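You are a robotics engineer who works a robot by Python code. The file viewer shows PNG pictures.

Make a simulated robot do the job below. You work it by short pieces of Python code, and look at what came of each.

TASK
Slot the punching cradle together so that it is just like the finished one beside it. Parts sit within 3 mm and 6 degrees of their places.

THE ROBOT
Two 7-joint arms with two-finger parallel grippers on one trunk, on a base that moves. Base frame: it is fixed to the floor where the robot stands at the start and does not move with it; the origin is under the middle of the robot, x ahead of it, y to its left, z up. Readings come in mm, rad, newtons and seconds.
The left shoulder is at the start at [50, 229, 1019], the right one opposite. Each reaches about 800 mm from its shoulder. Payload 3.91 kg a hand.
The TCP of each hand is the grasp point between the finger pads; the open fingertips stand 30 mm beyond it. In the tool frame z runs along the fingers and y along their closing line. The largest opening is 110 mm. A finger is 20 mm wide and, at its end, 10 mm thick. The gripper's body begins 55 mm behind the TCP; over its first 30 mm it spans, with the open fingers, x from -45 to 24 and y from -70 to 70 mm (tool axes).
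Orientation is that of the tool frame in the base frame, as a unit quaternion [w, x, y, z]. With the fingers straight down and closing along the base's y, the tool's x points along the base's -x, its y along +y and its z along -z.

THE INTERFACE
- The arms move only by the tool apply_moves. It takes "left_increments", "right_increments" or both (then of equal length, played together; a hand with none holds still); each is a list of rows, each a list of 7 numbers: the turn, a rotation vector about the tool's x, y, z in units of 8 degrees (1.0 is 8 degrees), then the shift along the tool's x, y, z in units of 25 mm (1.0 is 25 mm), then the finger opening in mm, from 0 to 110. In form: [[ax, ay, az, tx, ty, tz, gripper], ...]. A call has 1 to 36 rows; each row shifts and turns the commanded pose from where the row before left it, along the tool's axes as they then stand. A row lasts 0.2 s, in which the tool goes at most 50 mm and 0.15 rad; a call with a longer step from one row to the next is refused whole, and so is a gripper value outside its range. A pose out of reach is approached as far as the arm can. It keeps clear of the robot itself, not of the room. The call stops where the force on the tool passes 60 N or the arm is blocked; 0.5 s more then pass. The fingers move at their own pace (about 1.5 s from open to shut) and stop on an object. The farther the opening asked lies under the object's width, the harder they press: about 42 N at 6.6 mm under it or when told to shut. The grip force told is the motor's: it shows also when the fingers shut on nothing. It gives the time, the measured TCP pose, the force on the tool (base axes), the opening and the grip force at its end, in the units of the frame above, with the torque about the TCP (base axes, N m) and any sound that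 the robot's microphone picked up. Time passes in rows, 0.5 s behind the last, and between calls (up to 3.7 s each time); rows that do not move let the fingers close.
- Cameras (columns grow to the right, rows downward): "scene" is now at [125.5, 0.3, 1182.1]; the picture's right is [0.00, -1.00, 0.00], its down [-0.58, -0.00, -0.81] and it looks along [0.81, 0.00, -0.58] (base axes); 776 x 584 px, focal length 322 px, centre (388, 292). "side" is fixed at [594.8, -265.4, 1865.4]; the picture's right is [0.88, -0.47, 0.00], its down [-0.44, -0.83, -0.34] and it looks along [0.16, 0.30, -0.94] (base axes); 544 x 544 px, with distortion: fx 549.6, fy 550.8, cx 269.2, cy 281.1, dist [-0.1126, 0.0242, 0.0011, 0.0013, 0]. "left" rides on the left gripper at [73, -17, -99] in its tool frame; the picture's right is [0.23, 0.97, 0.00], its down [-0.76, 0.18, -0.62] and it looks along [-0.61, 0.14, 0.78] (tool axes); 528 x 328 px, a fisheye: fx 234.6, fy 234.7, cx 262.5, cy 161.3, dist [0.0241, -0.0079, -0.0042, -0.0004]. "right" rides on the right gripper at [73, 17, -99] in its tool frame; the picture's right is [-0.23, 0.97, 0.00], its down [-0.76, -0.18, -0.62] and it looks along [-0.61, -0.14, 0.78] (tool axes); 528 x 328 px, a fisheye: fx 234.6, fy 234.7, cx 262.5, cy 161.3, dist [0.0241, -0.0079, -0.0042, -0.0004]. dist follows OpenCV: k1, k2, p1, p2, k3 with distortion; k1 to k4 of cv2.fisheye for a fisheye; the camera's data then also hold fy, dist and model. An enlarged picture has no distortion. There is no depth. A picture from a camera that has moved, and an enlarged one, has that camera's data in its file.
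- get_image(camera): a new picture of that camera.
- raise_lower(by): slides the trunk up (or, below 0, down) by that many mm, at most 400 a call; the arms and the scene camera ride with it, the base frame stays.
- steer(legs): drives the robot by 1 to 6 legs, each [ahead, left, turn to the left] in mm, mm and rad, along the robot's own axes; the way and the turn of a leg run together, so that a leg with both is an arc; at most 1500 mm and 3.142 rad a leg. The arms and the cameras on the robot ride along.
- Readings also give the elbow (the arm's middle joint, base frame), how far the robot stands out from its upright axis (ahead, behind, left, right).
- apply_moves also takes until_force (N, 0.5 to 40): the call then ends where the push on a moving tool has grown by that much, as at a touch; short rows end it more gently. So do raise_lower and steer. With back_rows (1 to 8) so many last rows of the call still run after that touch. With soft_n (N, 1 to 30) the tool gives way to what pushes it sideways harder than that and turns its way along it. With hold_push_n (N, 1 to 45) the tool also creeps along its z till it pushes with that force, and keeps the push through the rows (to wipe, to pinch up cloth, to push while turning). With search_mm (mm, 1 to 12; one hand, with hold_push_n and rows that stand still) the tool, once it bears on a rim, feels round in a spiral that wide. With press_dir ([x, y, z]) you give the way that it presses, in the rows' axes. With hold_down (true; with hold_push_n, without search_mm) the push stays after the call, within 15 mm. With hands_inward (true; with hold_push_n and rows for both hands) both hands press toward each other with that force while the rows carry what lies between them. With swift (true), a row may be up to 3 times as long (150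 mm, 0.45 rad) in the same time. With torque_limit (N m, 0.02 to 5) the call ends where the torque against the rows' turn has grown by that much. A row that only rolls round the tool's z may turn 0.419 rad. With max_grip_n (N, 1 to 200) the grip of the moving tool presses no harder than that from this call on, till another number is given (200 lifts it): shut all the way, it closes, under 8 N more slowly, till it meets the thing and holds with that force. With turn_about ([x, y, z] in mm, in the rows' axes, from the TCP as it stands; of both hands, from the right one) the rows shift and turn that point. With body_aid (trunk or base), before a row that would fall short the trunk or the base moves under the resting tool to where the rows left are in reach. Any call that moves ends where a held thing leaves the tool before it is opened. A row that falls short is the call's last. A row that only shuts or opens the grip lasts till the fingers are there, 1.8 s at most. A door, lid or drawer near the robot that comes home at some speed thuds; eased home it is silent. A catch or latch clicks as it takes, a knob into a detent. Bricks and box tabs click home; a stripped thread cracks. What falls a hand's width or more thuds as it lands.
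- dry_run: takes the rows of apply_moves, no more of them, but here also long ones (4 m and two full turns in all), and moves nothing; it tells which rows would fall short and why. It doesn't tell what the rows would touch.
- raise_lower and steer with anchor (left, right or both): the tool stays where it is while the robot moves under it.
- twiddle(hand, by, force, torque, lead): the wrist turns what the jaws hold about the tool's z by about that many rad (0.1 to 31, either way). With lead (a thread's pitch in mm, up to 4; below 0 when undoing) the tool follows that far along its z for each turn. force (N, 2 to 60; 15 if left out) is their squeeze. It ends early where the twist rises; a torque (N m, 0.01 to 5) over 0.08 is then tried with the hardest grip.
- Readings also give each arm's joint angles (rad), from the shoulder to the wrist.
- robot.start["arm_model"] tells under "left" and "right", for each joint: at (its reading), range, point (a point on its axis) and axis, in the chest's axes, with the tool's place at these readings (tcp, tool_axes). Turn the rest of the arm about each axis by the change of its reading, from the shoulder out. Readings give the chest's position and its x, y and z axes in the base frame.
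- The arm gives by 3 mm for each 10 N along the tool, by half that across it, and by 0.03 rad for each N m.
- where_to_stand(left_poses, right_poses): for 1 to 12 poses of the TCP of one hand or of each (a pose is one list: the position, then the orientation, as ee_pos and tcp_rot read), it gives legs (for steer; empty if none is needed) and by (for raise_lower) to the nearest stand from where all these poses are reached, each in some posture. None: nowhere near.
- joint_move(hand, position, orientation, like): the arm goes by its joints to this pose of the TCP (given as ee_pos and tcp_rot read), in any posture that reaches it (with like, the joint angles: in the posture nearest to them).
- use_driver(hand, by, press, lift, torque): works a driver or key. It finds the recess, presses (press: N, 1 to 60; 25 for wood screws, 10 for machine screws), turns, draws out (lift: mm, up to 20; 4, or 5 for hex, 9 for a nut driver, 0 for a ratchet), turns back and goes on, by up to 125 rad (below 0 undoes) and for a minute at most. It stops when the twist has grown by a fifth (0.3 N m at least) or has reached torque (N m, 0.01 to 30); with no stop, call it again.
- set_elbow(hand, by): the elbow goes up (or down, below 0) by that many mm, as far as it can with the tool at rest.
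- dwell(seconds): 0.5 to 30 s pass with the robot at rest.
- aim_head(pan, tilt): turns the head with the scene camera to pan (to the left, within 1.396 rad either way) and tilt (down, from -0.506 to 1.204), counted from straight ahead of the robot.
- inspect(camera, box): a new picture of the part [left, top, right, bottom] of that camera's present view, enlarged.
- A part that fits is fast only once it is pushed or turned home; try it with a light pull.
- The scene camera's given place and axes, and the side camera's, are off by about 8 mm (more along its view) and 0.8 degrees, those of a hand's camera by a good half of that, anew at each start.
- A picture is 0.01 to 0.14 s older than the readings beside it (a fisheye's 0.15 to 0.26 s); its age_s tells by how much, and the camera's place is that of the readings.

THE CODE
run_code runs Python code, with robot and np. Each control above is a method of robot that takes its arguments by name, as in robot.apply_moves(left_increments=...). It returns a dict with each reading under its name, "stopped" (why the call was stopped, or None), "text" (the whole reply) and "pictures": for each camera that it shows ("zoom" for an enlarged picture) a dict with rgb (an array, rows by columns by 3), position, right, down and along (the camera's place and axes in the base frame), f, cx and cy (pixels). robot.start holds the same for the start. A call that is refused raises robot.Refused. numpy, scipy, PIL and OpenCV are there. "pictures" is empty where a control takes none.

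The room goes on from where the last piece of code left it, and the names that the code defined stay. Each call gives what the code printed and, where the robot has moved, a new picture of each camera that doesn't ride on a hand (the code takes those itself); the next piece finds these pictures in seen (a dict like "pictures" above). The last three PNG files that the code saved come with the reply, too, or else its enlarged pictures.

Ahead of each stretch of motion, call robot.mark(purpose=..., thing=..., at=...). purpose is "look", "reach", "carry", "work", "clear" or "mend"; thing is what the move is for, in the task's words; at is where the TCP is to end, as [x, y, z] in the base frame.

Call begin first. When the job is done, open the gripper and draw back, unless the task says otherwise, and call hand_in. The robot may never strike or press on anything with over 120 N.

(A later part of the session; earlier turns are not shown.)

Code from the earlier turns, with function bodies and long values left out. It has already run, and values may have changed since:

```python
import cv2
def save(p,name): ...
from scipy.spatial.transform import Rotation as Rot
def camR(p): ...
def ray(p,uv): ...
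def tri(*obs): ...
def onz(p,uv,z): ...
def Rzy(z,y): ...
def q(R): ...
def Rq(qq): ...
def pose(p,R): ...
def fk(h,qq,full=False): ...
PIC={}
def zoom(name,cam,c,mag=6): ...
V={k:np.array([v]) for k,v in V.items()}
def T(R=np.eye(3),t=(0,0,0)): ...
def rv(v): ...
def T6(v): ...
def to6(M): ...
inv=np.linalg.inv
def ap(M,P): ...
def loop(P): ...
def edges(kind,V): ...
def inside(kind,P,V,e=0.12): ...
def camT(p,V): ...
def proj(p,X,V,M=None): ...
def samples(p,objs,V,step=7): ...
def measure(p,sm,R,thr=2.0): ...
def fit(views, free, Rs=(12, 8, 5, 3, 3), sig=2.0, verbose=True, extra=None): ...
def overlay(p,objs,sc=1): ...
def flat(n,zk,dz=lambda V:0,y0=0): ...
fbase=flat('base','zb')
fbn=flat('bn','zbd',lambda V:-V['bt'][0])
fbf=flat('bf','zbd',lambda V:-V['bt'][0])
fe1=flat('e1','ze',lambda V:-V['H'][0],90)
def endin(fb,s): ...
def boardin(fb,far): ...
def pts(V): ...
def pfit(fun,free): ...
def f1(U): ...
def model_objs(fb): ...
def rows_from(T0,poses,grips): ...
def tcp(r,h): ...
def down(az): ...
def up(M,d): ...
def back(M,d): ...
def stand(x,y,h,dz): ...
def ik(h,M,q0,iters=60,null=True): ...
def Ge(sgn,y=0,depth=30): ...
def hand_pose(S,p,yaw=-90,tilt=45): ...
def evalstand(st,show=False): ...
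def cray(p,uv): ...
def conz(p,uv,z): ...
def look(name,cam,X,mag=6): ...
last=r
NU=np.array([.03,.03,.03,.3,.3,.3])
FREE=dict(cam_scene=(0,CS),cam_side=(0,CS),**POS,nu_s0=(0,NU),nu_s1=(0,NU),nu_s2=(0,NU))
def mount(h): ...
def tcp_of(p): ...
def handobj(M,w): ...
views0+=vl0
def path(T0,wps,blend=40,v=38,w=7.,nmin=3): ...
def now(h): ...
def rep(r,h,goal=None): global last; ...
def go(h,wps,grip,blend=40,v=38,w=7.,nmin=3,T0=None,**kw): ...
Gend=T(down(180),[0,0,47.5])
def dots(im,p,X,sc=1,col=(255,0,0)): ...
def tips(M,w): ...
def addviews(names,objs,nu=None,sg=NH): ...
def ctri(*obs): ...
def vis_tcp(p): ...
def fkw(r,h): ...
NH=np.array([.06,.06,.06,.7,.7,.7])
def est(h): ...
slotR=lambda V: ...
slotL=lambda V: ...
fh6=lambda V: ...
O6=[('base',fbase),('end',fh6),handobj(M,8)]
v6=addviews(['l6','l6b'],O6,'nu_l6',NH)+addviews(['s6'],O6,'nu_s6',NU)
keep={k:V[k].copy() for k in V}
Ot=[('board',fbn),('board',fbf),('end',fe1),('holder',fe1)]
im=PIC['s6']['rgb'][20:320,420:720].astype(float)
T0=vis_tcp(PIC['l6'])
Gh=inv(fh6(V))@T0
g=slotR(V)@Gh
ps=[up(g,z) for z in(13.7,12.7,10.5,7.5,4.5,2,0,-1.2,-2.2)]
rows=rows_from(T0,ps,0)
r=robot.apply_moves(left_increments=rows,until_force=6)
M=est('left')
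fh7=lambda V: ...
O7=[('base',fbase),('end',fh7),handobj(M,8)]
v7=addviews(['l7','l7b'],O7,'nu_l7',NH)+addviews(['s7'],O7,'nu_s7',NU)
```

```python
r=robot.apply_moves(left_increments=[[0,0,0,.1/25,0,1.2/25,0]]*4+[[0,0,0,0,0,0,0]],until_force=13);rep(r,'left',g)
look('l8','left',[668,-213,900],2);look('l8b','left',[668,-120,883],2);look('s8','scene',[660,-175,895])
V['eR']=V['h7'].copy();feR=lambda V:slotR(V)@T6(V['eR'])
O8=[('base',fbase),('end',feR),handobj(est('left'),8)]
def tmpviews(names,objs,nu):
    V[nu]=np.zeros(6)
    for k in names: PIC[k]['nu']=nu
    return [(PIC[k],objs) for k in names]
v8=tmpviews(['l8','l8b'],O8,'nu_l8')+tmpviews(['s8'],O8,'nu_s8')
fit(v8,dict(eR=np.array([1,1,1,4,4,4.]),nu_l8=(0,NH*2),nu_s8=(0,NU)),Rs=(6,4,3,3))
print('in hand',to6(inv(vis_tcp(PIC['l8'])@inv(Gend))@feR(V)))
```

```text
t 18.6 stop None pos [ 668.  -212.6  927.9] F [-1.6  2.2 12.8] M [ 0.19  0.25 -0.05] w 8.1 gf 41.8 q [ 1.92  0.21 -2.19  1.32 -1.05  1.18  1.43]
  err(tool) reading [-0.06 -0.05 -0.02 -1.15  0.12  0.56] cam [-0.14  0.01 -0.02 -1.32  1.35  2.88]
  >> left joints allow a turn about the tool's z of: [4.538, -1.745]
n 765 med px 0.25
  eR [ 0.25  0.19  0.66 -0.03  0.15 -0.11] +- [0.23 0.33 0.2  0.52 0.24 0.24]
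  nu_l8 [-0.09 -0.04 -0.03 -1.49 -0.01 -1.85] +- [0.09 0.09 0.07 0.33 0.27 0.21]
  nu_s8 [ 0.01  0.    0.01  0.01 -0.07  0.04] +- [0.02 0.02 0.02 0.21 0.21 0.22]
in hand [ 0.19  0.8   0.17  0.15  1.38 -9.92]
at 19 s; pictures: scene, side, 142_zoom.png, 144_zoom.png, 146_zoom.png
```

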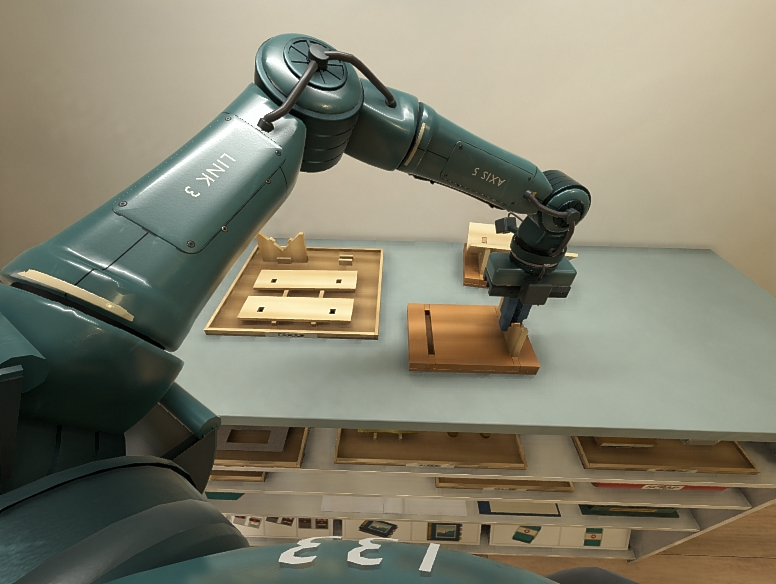

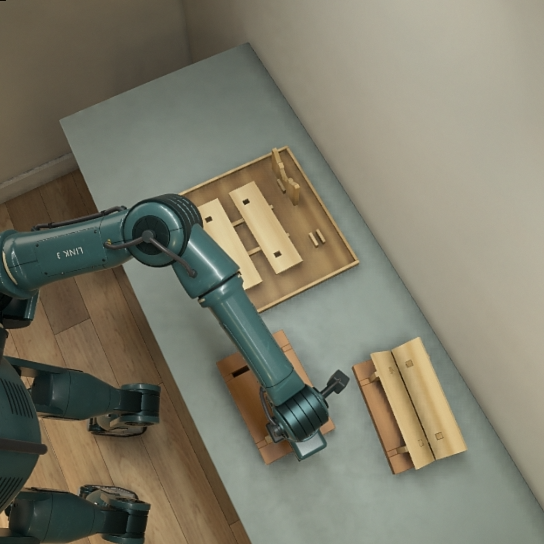

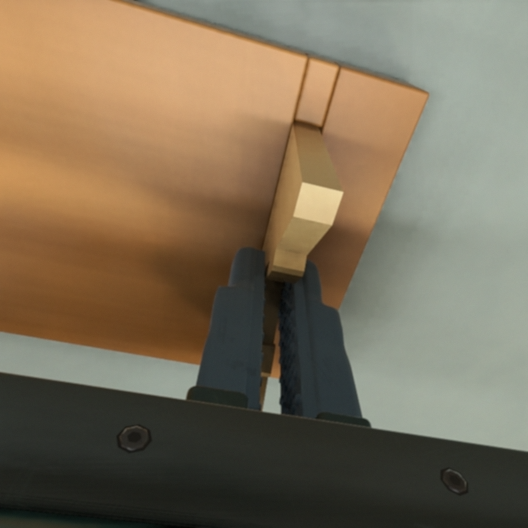

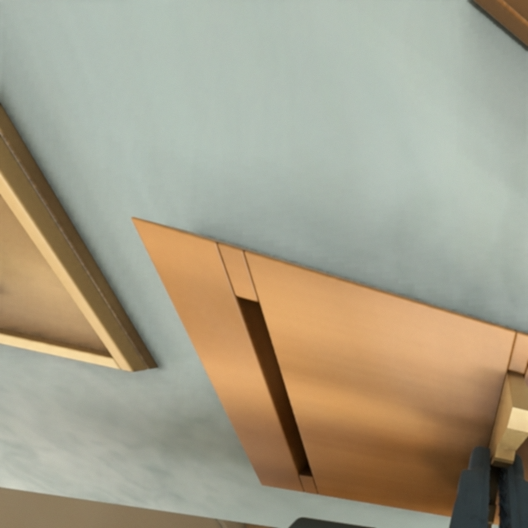

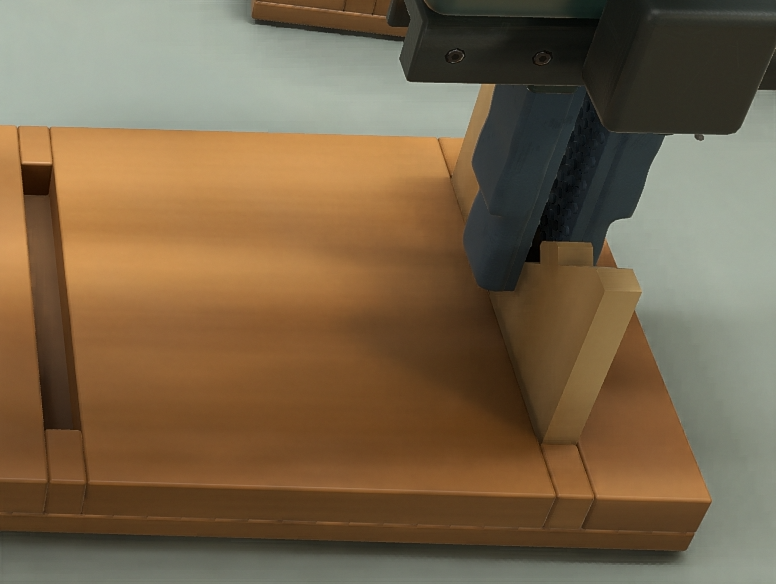

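```python
T0=vis_tcp(PIC['l8'])
robot.mark(purpose='clear',thing='first end piece',at=list(map(float,T0[:3,3])))
r=robot.apply_moves(left_increments=[[0,0,0,0,0,0,32]]);rep(r,'left',T0)
Gend2=T(down(180),[-29,0,50.])
goal=fe1(V)@Gend2;T0=est('left')
robot.mark(purpose='reach',thing='second end piece',at=list(map(float,goal[:3,3])))
r=go('left',[up(T0,90),up(goal,105),goal],32,blend=[42,45],T0=T0)
look('l9','left',[893,190,905],2);look('l9b','left',[800,190,880],2);look('s9','scene',[860,190,900]);look('s9b','scene',[660,-175,895]);look('d9','side',[668,-205,895])
M=est('left');O9=[('board',fbn),('board',fbf),('end',fe1),('holder',fe1),handobj(M,32)]
v9=addviews(['l9','l9b'],O9,'nu_l9',NH)
fit(v9,dict(nu_l9=(0,NH*3)),Rs=(8,6,4,3))
print('vis',to6(inv(goal)@vis_tcp(PIC['l9'])))
Ob=[('base',fbase),('end',feR)]
vb=tmpviews(['s9b'],Ob,'nu_s9')+[(PIC['d9'],Ob)]
keep=V['base'].copy();fit(vb,dict(eR=np.array([1,1,1,4,4,4.]),base=3),Rs=(4,3,3));print(keep);V['base']=keep
save(overlay(PIC['l9'],O9,1.5),'a.png');save(PIC['s9'],'b.png');save(overlay(PIC['d9'],Ob,1.5),'c.png')
```

```text
t 20.3 stop None pos [ 668.9 -213.3  927.5] F [0.6 0.1 0.3] M [-0.01 -0.04  0.03] w 32.1 gf 0.0 q [ 1.93  0.21 -2.19  1.32 -1.05  1.18  1.43]
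  err(tool) reading [ 0.05 -0.08  0.12  0.48  1.24 -0.37] cam [ 0.01 -0.13  0.05 -0.33  1.64  0.86]
  >> left_mean force: [-0.05, -0.1, -0.22]
  >> right_mean force: [0.13, -0.12, -0.1]
  >> left joints allow a turn about the tool's z of: [4.538, -1.745]
t 24.4 stop None pos [893.6 189.  911.8] F [ 0.3  0.  -0.1] M [ 0.02  0.02 -0.03] w 32.1 gf 0.1 q [ 1.83  1.06 -2.13  1.07 -1.31  1.35 -1.09]
  err(tool) reading [ 0.56 -0.25 -0.05 -1.75 -0.82  3.91] cam [ 0.39 -0.15 -0.15 -0.29 -0.34  4.93]
  >> left joints allow a turn about the tool's z of: [1.92, -4.014]
n 310 med px 0.22
  nu_l9 [-0.07  0.16 -0.06 -0.43  0.27  0.72] +- [0.13 0.12 0.12 0.26 0.51 0.45]
vis [ 0.29 -0.2  -0.3  -1.07 -0.25  5.25]
n 854 med px 0.37
  eR [-0.17 -0.08  0.47  0.03 -0.03  0.04] +- [0.11 0.18 0.08 0.24 0.11 0.16]
  base [ 669.17 -148.17   -1.33] +- [0.05 0.04 0.04]
[ 669.09 -148.35   -1.28]
at 24 s; pictures: scene, side, a.png, b.png, c.png
```

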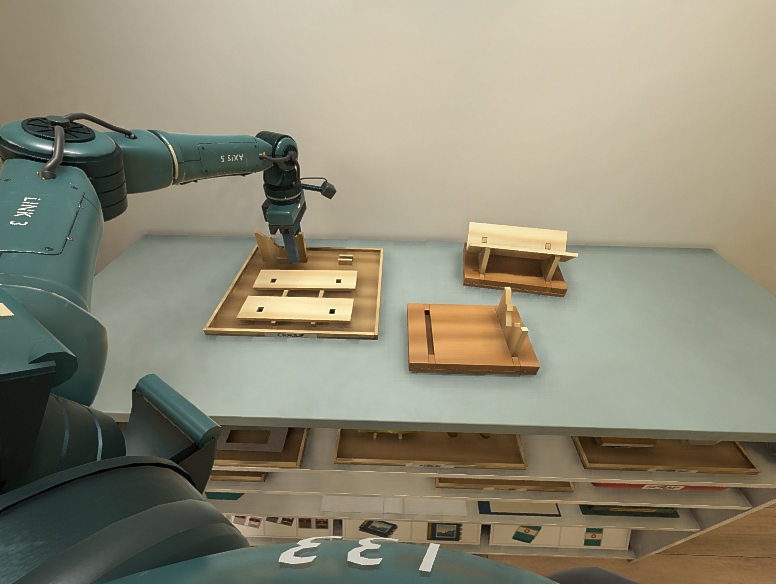

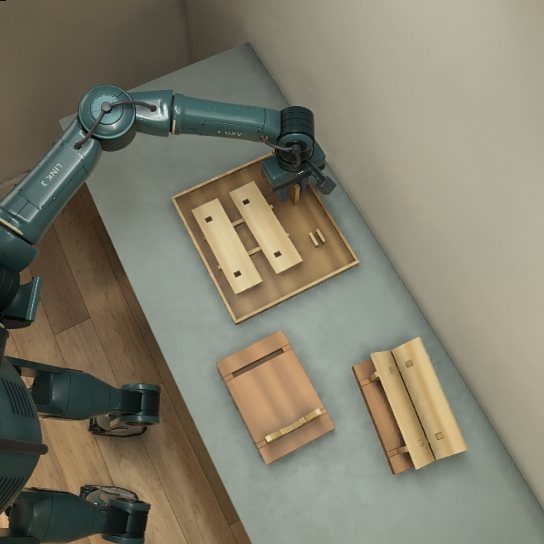

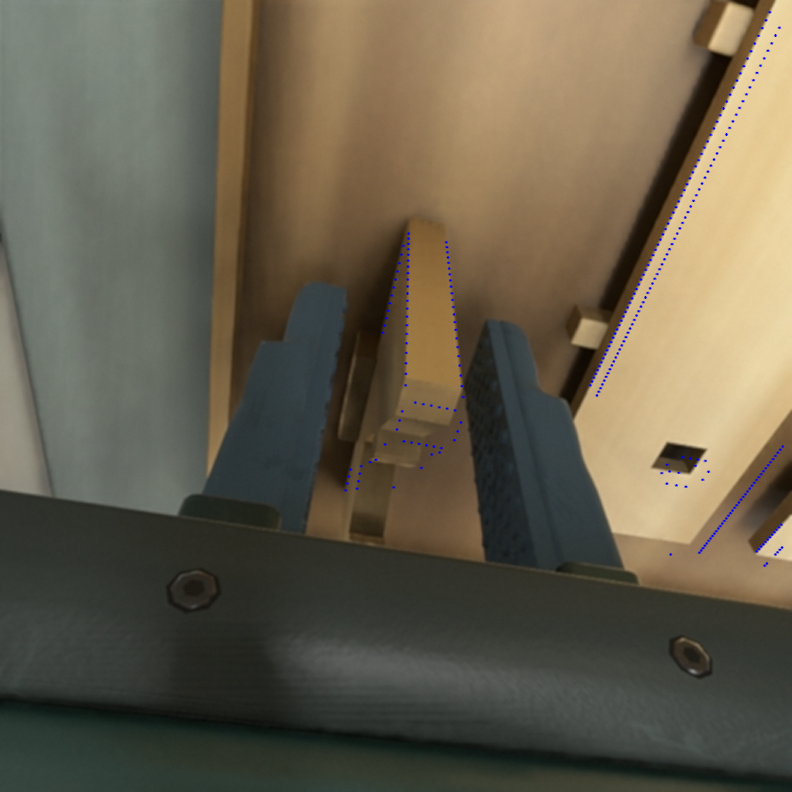

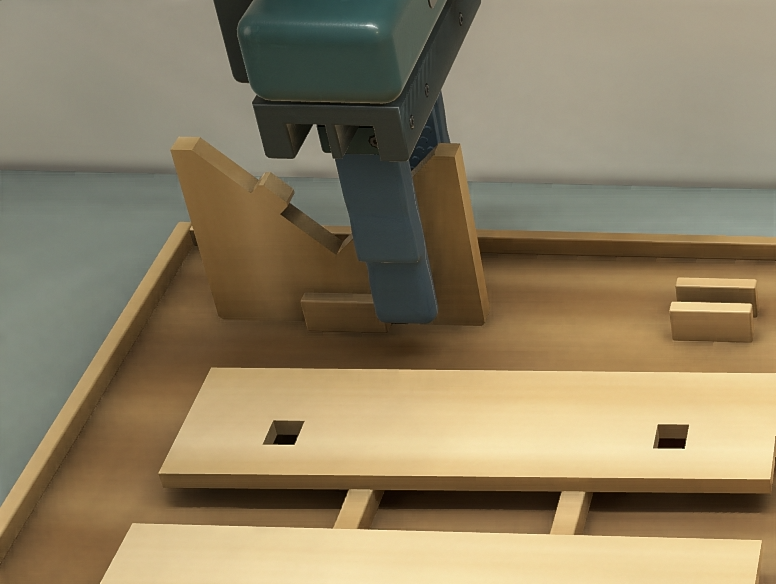

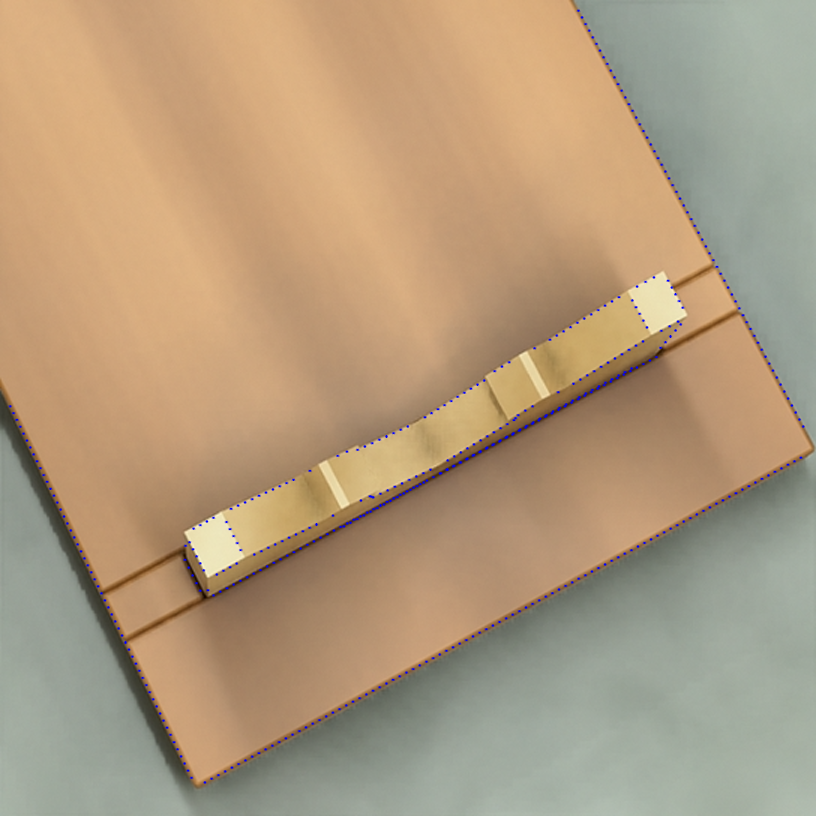

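```python
views0[:]=[v for v in views0 if v[0].get('nu') not in('nu_l9',)];FREE.pop('nu_l9')
V['nu_l9'][:]=[0,0,0,0,3.1,-3.9]
fit(v9,dict(nu_l9=(V['nu_l9'].copy(),NH*4)),Rs=(10,8,6,4,3))
print('vis',to6(inv(goal)@vis_tcp(PIC['l9'])),'fk',to6(inv(goal)@fkw(last,'left')),last['chest position'],PIC['s9']['position'],PIC['l9']['age_s'])
look('l9c','left',[893,190,905],2);print(np.abs(PIC['l9c']['rgb'].astype(int)-PIC['l9']['rgb']).mean(),PIC['l9c']['position'],PIC['l9']['position'])
save(np.hstack([overlay(PIC['l9'],O9,1.5),overlay(PIC['l9c'],O9,1.5)]),'a.png');save(dots(overlay(PIC['s9'],O9,2),PIC['s9'],tips(est('left'),32),2),'b.png')
```

```text
n 537 med px 0.2
  nu_l9 [-0.02 -0.03 -0.13  0.01  4.16 -4.12] +- [0.09 0.09 0.06 0.2  0.28 0.31]
vis [ 0.48 -0.19 -0.24 -1.02 -0.2  -0.91] fk [ 0.49 -0.22 -0.08 -1.05 -0.1   4.8 ] [183.2, 7.2, 1127.6] [ 299.8   -8.4 1281.9] 0.188
9.93755380509642 [ 908.2  114.  1009.5] [ 908.2  114.  1009.5]
at 24 s; pictures: a.png, b.png
```

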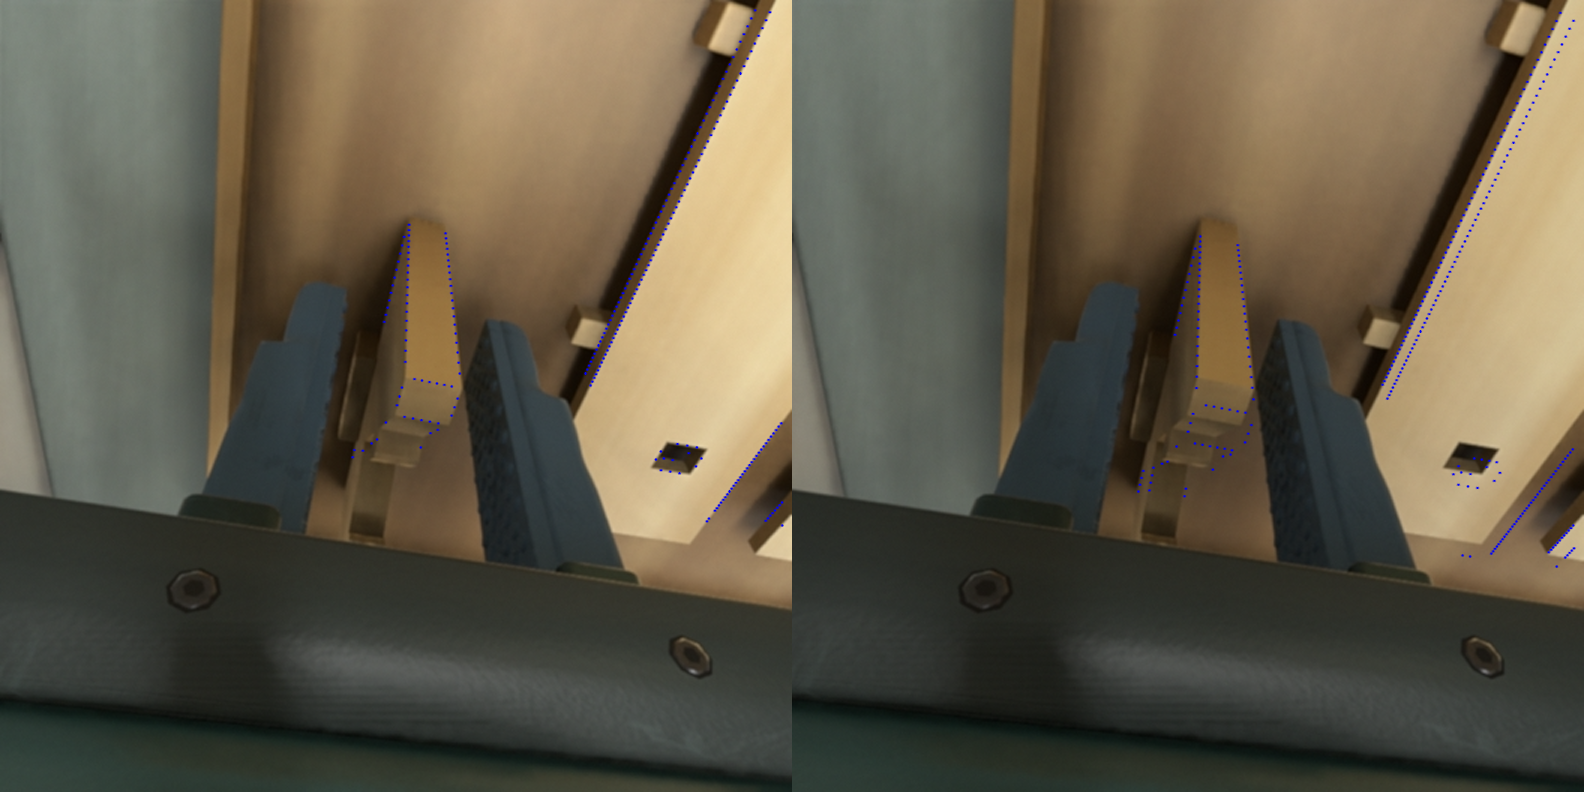

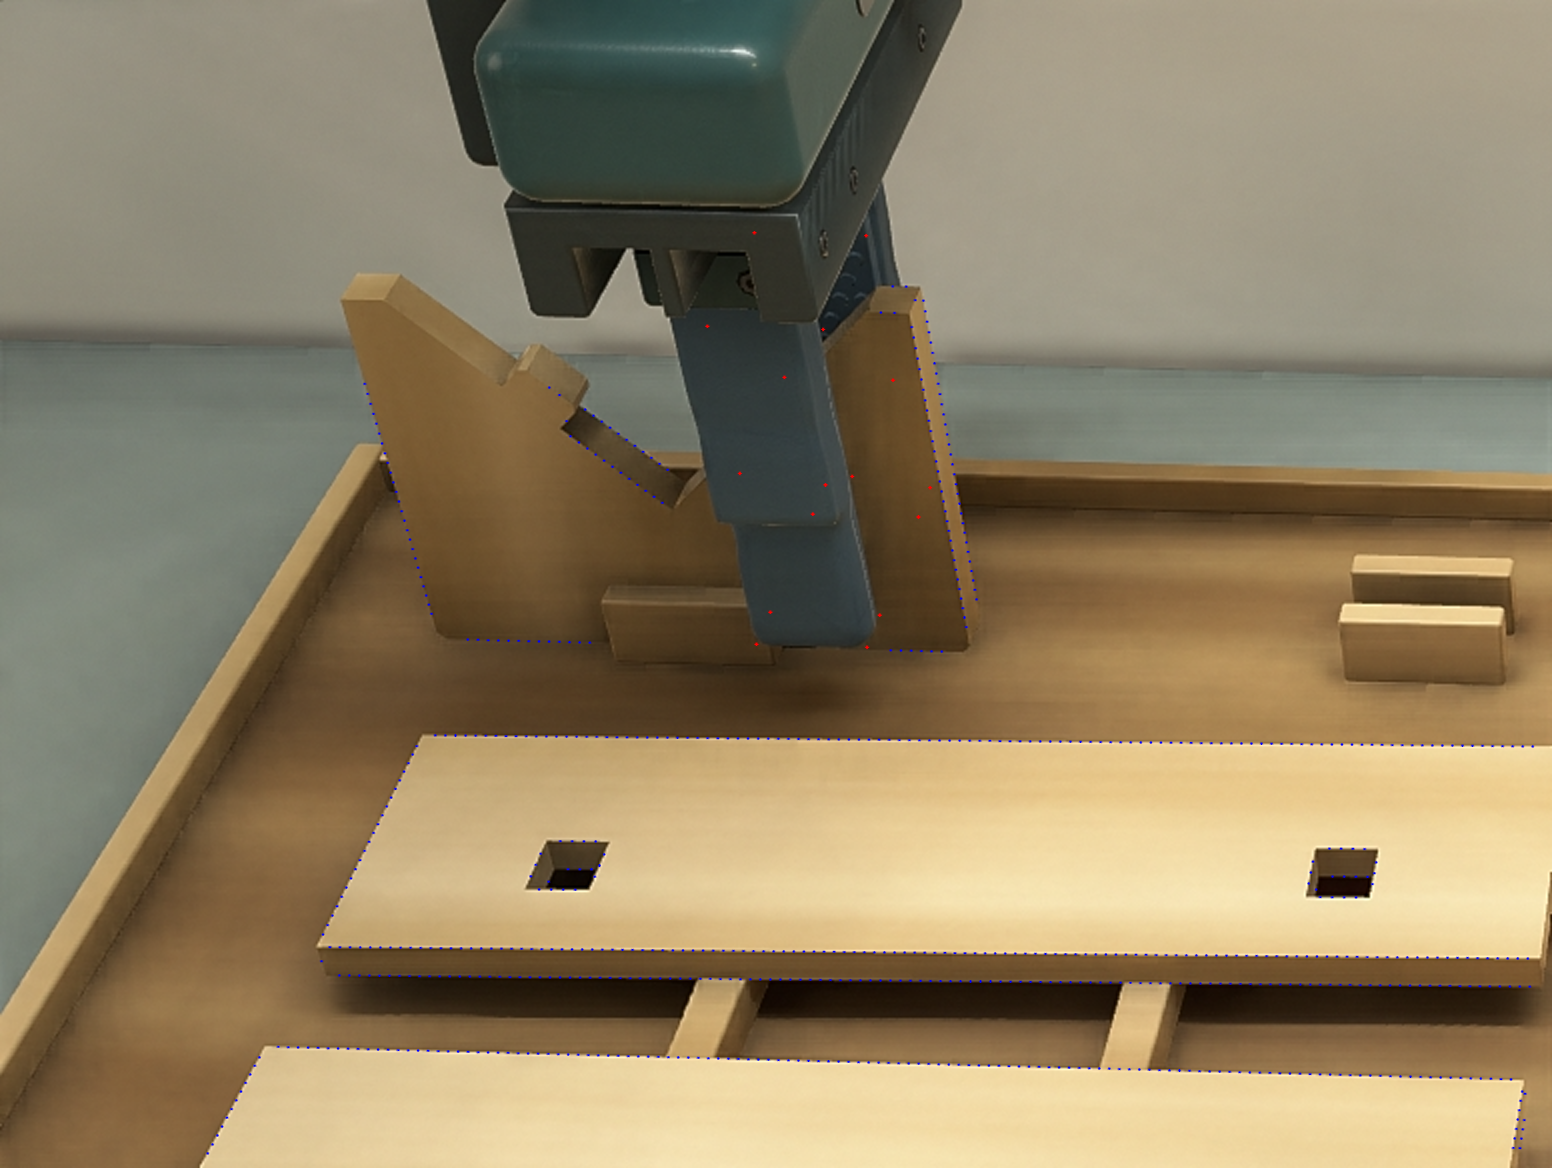

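```python
r=robot.apply_moves(left_increments=[[-.4/8,.2/8,.2/8,.5/25,0,-3/25,20],[0,0,0,0,0,0,0],[0,0,0,0,0,0,0],[0,0,0,0,0,0,0]]);rep(r,'left',goal)
look('l10','left',[893,190,905],2);look('l10b','left',[800,190,880],2);look('s10','scene',[860,190,900])
V['h10']=np.zeros(6);fh10=lambda V:fe1(V)@T6(V['h10'])
M=est('left');O10=[('board',fbn),('board',fbf),('end',fh10),('holder',fe1),handobj(M,8)]
v10=addviews(['l10','l10b'],O10,'nu_l10',NH)+addviews(['s10'],O10,'nu_s10',NU)
P6=np.array([1,1,1,4,4,4.])
fit(v10,dict(h10=P6,nu_l10=(0,NH*3),nu_s10=(0,NU)),Rs=(10,8,6,4,3))
print('vis',to6(inv(goal)@vis_tcp(PIC['l10'])),'in hand',to6(inv(vis_tcp(PIC['l10'])@inv(Gend2))@fh10(V)),PIC['s10']['position'])
save(overlay(PIC['l10'],O10,1.5),'a.png');save(overlay(PIC['s10'],O10,1.5),'b.png')
```

```text
t 25.5 stop None pos [892.9 186.5 914.2] F [-0.8  0.3  0.8] M [0.01 0.01 0.02] w 8.6 gf 42.1 q [ 1.84  1.06 -2.12  1.06 -1.3   1.36 -1.1 ]
  err(tool) reading [ 0.08 -0.24  0.27  0.77 -0.17  1.51] cam [ 0.04 -0.11  0.3   0.27  0.57  0.78]
  >> left_mean force: [0.1, -0.11, 0.04]
  >> right_mean force: [0.14, -0.1, -0.02]
  >> left joints allow a turn about the tool's z of: [1.92, -4.189]
n 1174 med px 0.14
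  h10 [-0.12  0.02 -0.31  0.14  0.33  0.13] +- [0.24 0.22 0.26 0.22 0.29 0.25]
  nu_l10 [ 0.02 -0.05 -0.06 -0.94 -0.46  0.65] +- [0.08 0.1  0.06 0.19 0.33 0.36]
  nu_s10 [ 0.    0.   -0.    0.03 -0.07  0.03] +- [0.02 0.02 0.02 0.24 0.22 0.27]
vis [ 0.12 -0.11  0.28  0.02 -0.45  1.6 ] in hand [-0.    0.14 -0.03  0.06  1.01  1.67] [ 299.7   -8.4 1281.9]
at 26 s; pictures: scene, side, a.png, b.png
```

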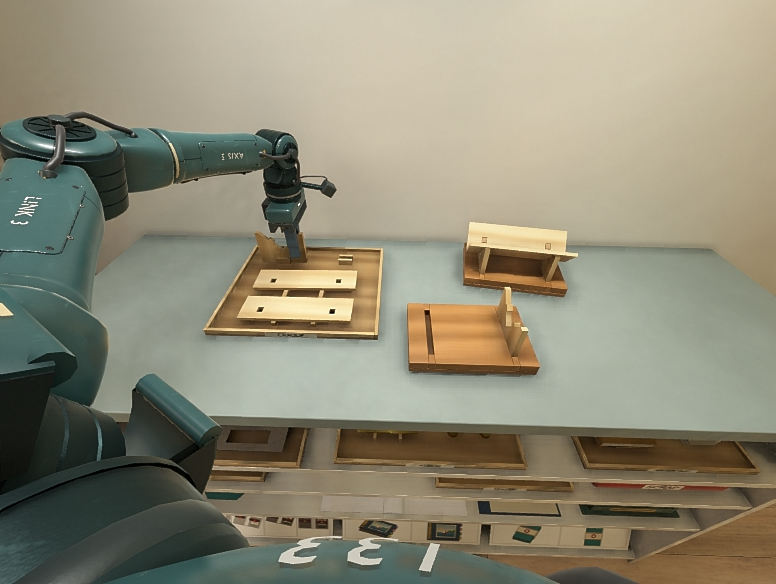

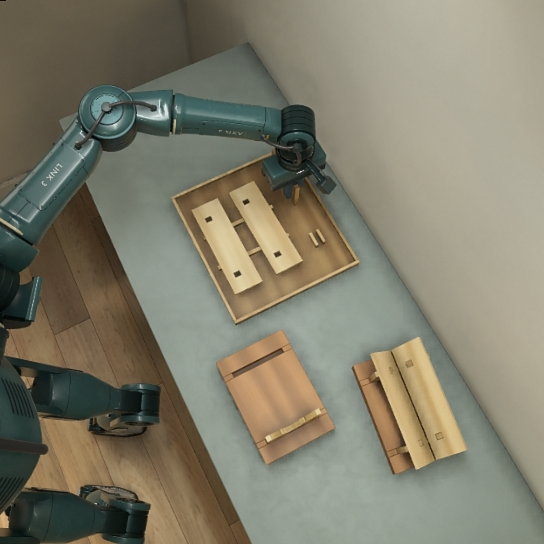

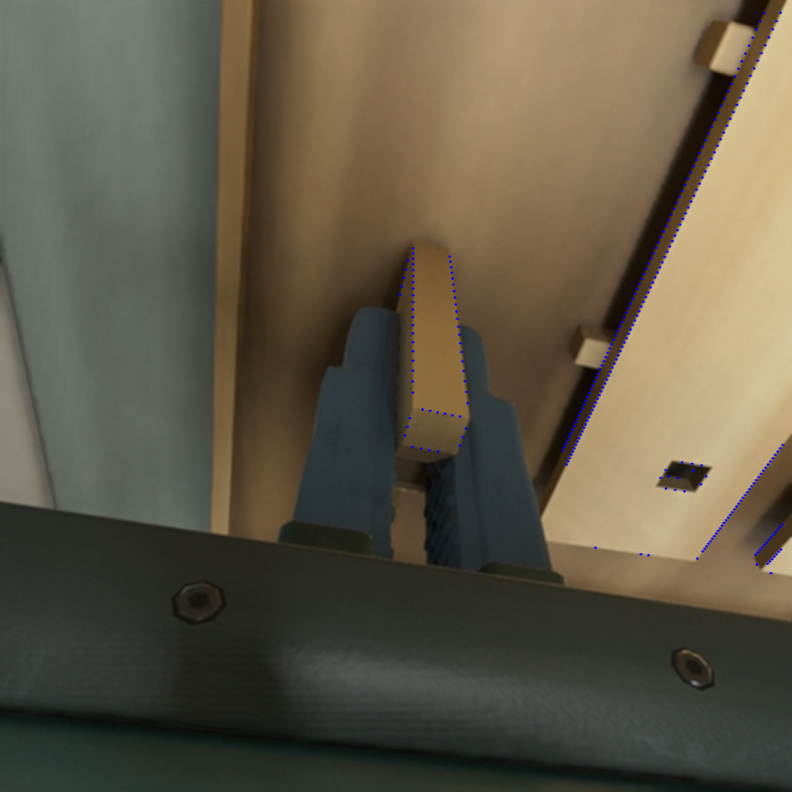

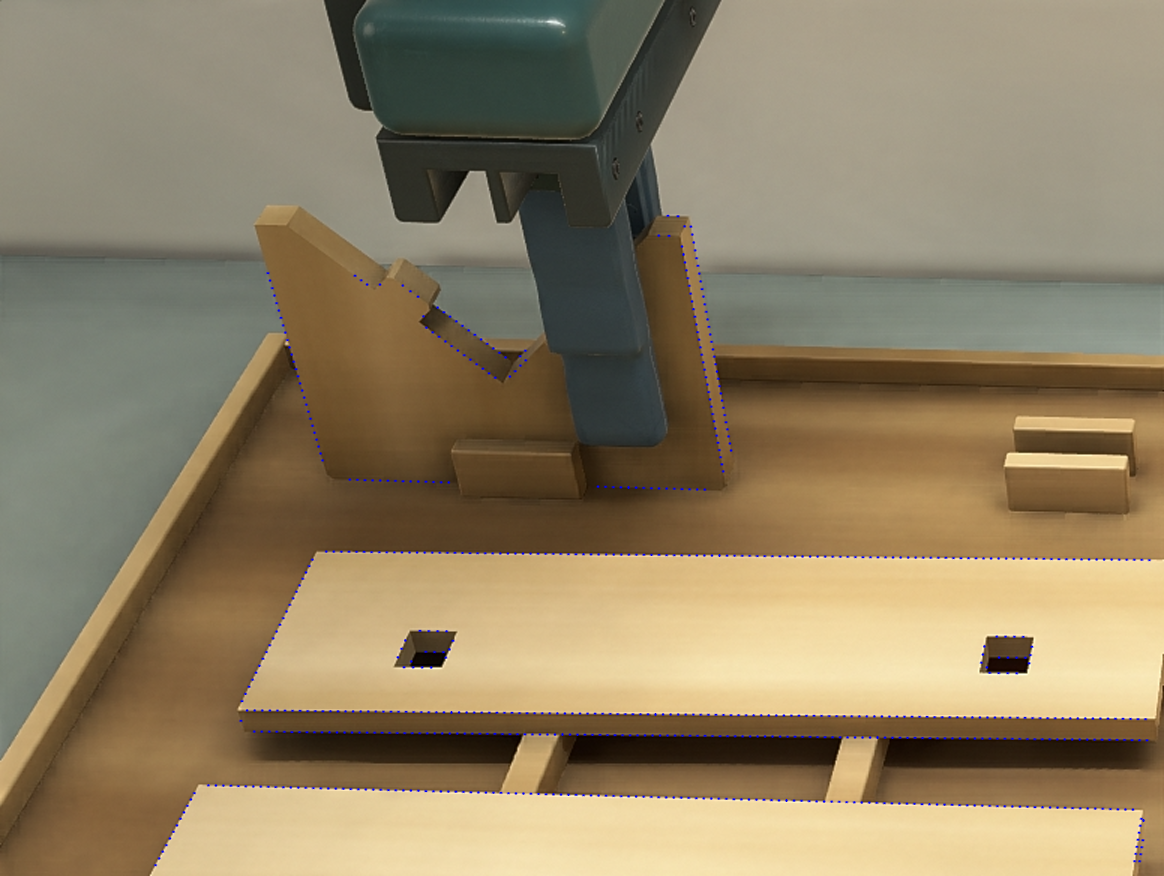

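```python
for k in('nu_l6','nu_l3','nu_l4'): FREE[k]=(0,NH*np.array([1,1,1,1.5,4,4]))
FREE.update(h6=P6,h7=P6,h10=P6)
fit(views0,FREE,Rs=(3,3),verbose=False)
print({k:V[k] for k in('cam_left','cam_scene','base','zb','bn','bf','zbd','h10')})
print('in hand',to6(inv(vis_tcp(PIC['l10'])@inv(Gend2))@fh10(V)))
def path(T0,wps,blend=40,v=38,w=7.,nmin=3,ramp=(4,4)):
    R0=T0[:3,:3];Pn=[np.r_[T0[:3,3],0,0,0]]+[np.r_[M[:3,3],np.degrees(Rot.from_matrix(M[:3,:3]@R0.T).as_rotvec())] for M in wps]
    D=[Pn[0]]
    for i in range(1,len(Pn)-1):
        a,b,c=Pn[i-1:i+2];bl=blend if np.isscalar(blend) else blend[i-1]
        A=b+(a-b)*min(.5 if i>1 else 1,bl/(np.linalg.norm((a-b)[:3])+1e-9));C=b+(c-b)*min(.5 if i<len(Pn)-2 else 1,bl/(np.linalg.norm((c-b)[:3])+1e-9))
        D+=[(1-t)**2*A+2*t*(1-t)*b+t*t*C for t in np.linspace(0,1,15)]
    D=np.array(D+[Pn[-1]]);d=np.diff(D,axis=0)
    s=np.r_[0,np.cumsum(np.maximum(np.linalg.norm(d[:,:3],axis=1)/v,np.linalg.norm(d[:,3:],axis=1)/w)+1e-9)]
    n=nmin
    while True:
        k=np.arange(n)+.5;pr=np.minimum(1,np.minimum(k/ramp[0],(n-k)/ramp[1]))
        if pr.sum()>=s[-1]: break
        n+=1
    ss=np.cumsum(pr)/pr.sum()*s[-1];Q=np.stack([np.interp(ss,s,D[:,j]) for j in range(6)],1)
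    return [T(rv(x[3:])@R0,x[:3]) for x in Q]
def go(h,wps,grip,blend=40,v=38,w=7.,nmin=3,T0=None,ramp=(4,4),settle=1,**kw):
    T0=est(h) if T0 is None else T0
    ps=path(T0,wps,blend,v,w,nmin,ramp);ps+=[ps[-1]]*settle;rows=rows_from(T0,ps,grip(len(ps)) if callable(grip) else grip)
    d=robot.dry_run(**{h+'_increments':rows})
    if 'every row is in reach' not in d['text']: print(d['text']);raise RuntimeError('not in reach')
    r=robot.apply_moves(**{h+'_increments':rows},**kw);rep(r,h,wps[-1]);return r
T0=vis_tcp(PIC['l10']);Gh=inv(fh10(V))@T0;g=slotL(V)@Gh
robot.mark(purpose='carry',thing='second end piece',at=list(map(float,g[:3,3])))
r=go('left',[up(T0,65),up(g,62),up(g,23)],0,blend=[36,32],T0=T0,ramp=(6,5),v=34)
look('l11','left',[690,-84,890],2);look('l11b','left',[680,-190,900],2);look('s11','scene',[660,-125,895]);look('d11','side',[668,-100,895])
M=est('left');V['h11']=to6(inv(slotL(V))@M@inv(Gh));print('expected',V['h11'])
fh11=lambda V:slotL(V)@T6(V['h11'])
O11=[('base',fbase),('end',fh11),('end',feR),handobj(M,8)]
v11=addviews(['l11','l11b'],O11,'nu_l11',NH)+addviews(['s11'],O11,'nu_s11',NU)
fit(v11,dict(h11=P6,nu_l11=(0,NH*2),nu_s11=(0,NU)),Rs=(10,8,6,4,3,3))
print('in hand',to6(inv(vis_tcp(PIC['l11'])@inv(Gend2))@fh11(V)))
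save(np.hstack([overlay(PIC[k],O11,1.5) for k in('l11','l11b')]),'a.png');save(overlay(PIC['s11'],O11,1.5),'b.png')
```

```text
{'cam_left': array([0.24, 0.14, 0.08, 1.53, 0.22, 0.49]), 'cam_scene': array([ 0.87,  0.46, -0.64,  1.81, -2.41, -3.7 ]), 'base': array([ 668.82, -148.9 ,   -1.28]), 'zb': array([883.77]), 'bn': array([725.59, 150.72,  -1.21]), 'bf': array([810.9 , 150.02,   0.27]), 'zbd': array([881.01]), 'h10': array([-0.13,  0.03, -0.33,  0.14,  0.3 ,  0.13])}
in hand [-0.07  0.13 -0.03 -0.25  0.58  1.76]
t 30.2 stop None pos [699.4 -84.8 943.3] F [-0.3 -0.2 -0.2] M [ 0.04 -0.01  0.02] w 8.5 gf 42.5 q [ 1.99  0.66 -2.14  1.68 -1.26  1.24  1.41]
  err(tool) reading [-0.28  0.13  0.13  0.28  0.89 -1.95] cam [-0.19  0.11  0.07  0.96  1.14 -0.76]
  >> left joints allow a turn about the tool's z of: [4.363, -1.745]
expected [ 0.23  0.12 -0.1  -0.72  1.16 24.3 ]
n 829 med px 0.2
  h11 [ 0.15  0.2   0.04  0.28  0.02 23.4 ] +- [0.12 0.36 0.13 0.67 0.1  0.24]
  nu_l11 [ 0.01 -0.06  0.01 -1.54  0.76  0.24] +- [0.11 0.09 0.07 0.3  0.36 0.28]
  nu_s11 [ 0.01  0.01 -0.01  0.04  0.03 -0.24] +- [0.02 0.02 0.02 0.21 0.2  0.21]
in hand [-0.07  0.22  0.13 -0.01  0.86  1.18]
at 30 s; pictures: scene, side, a.png, b.png
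```

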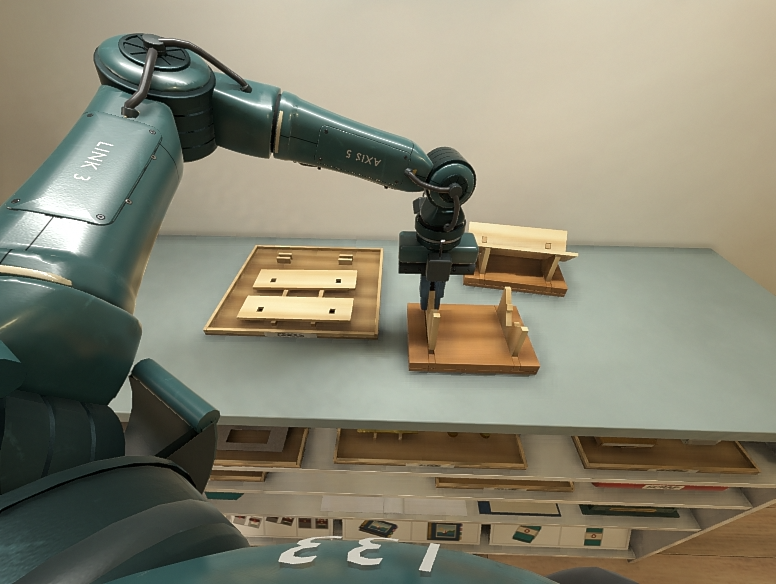

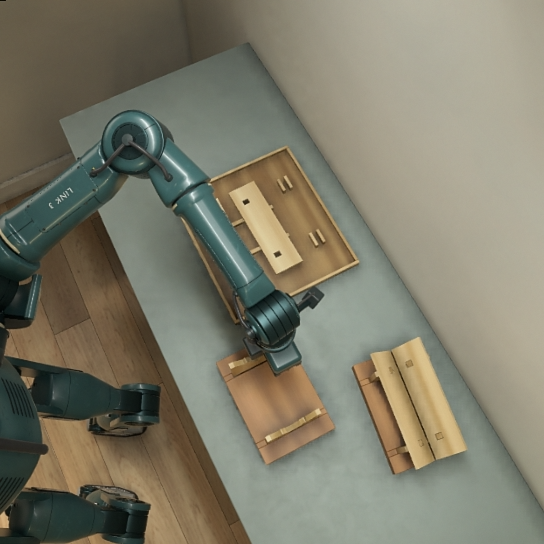

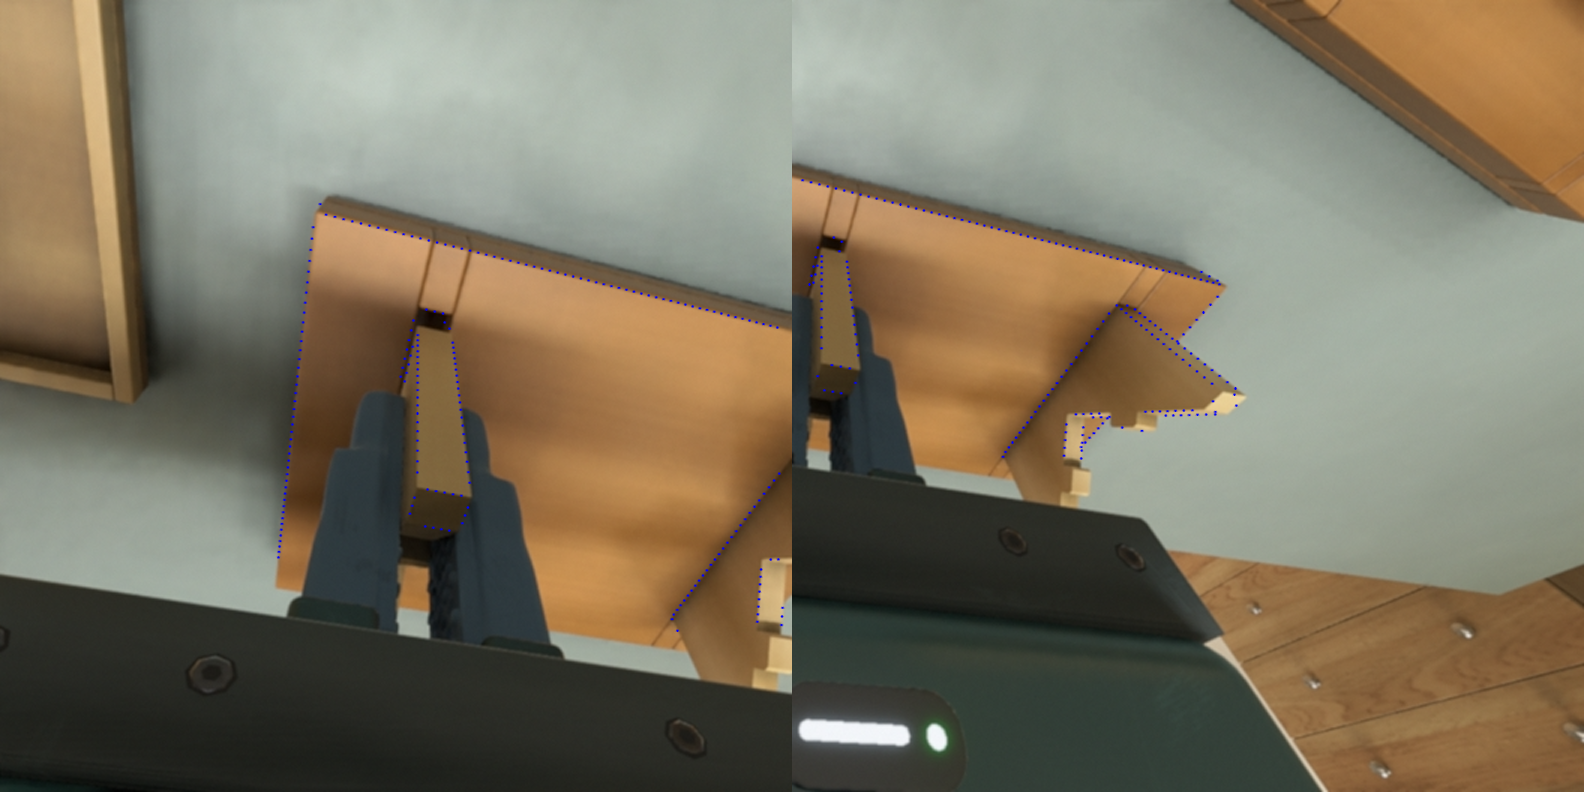

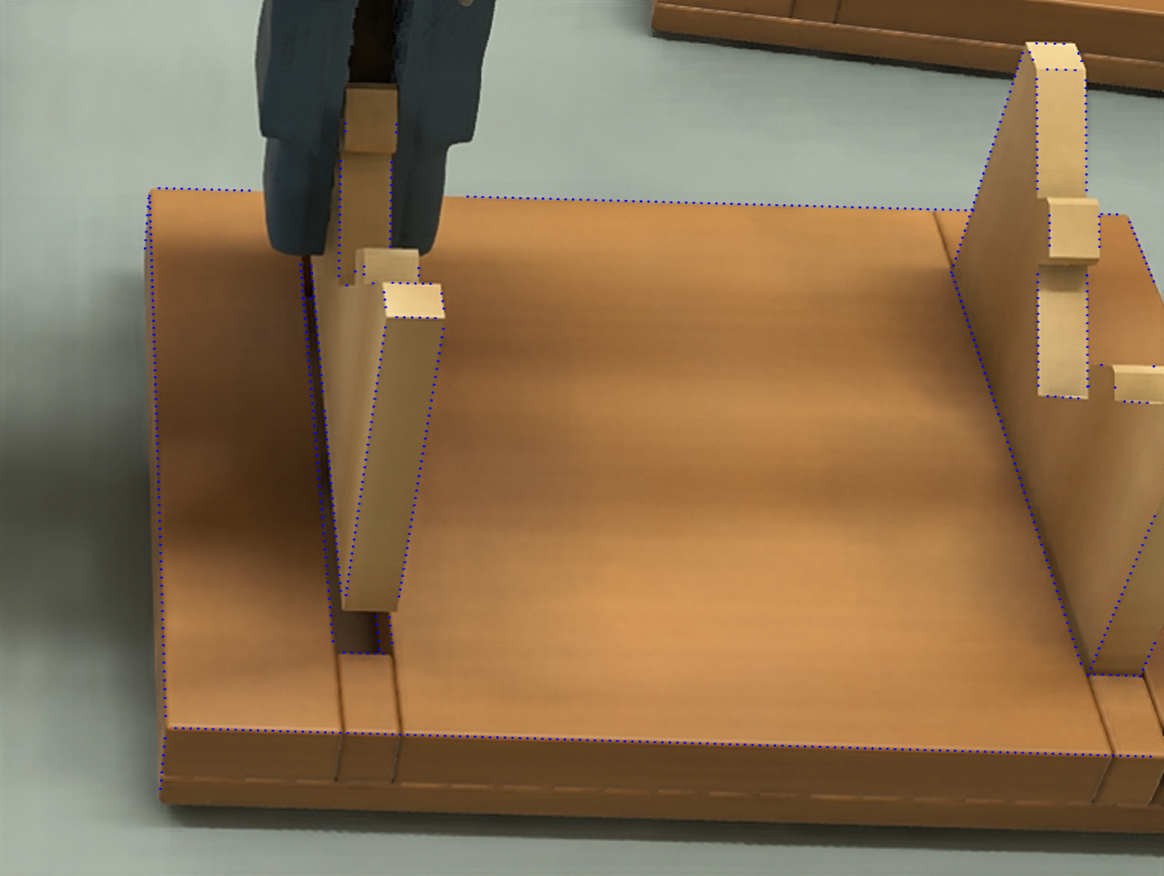

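```python
T0=vis_tcp(PIC['l11']);Gh=inv(fh11(V))@T0;g=slotL(V)@Gh
robot.mark(purpose='work',thing='second end piece into its slot',at=list(map(float,g[:3,3])))
ps=[up(g,z) for z in(21,17.5,14.8,12.6,10,7,4,1.8,0,-1.3,-2.5,-3.6,-3.6)]
r=robot.apply_moves(left_increments=rows_from(T0,ps,0),until_force=11);rep(r,'left',g)
look('l12','left',[690,-84,890],2);look('l12b','left',[680,-190,900],2);look('s12','scene',[660,-135,895])
M=est('left');V['eL']=to6(inv(slotL(V))@M@inv(Gh));print('expected',V['eL'])
feL=lambda V:slotL(V)@T6(V['eL'])
O12=[('base',fbase),('end',feL),('end',feR),handobj(M,8)]
v12=tmpviews(['l12','l12b'],O12,'nu_l12')+tmpviews(['s12'],O12,'nu_s12')
fit(v12,dict(eL=P6,nu_l12=(0,NH*2),nu_s12=(0,NU)),Rs=(10,8,6,4,3,3))
print('in hand',to6(inv(vis_tcp(PIC['l12'])@inv(Gend2))@feL(V)))
save(overlay(PIC['s12'],O12,1.5),'b.png')
```

```text
t 33.0 stop None pos [699.5 -84.2 918.9] F [0.5 2.1 6.7] M [ 0.09 -0.11 -0.02] w 8.5 gf 41.8 q [ 1.94  0.65 -2.15  1.67 -1.29  1.2   1.42]
  err(tool) reading [-0.05  0.11  0.08  0.05  0.48 -0.02] cam [-0.09  0.02 -0.14 -0.46  0.64  0.88]
  >> left joints allow a turn about the tool's z of: [4.363, -1.745]
expected [ 0.07  0.07  0.03  0.15  0.63 -0.46]
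n 708 med px 0.23
  eL [ 0.16 -0.01  0.07  0.01  0.64 -0.19] +- [0.22 0.43 0.16 0.79 0.19 0.26]
  nu_l12 [ 0.   -0.01  0.01 -0.02  0.02 -0.33] +- [0.11 0.1  0.09 0.31 0.36 0.34]
  nu_s12 [ 0.    0.   -0.01  0.07  0.07 -0.21] +- [0.02 0.02 0.02 0.2  0.2  0.2 ]
in hand [ 0.    0.19  0.07 -0.26  0.8   1.6 ]
at 33 s; pictures: scene, side, b.png
```

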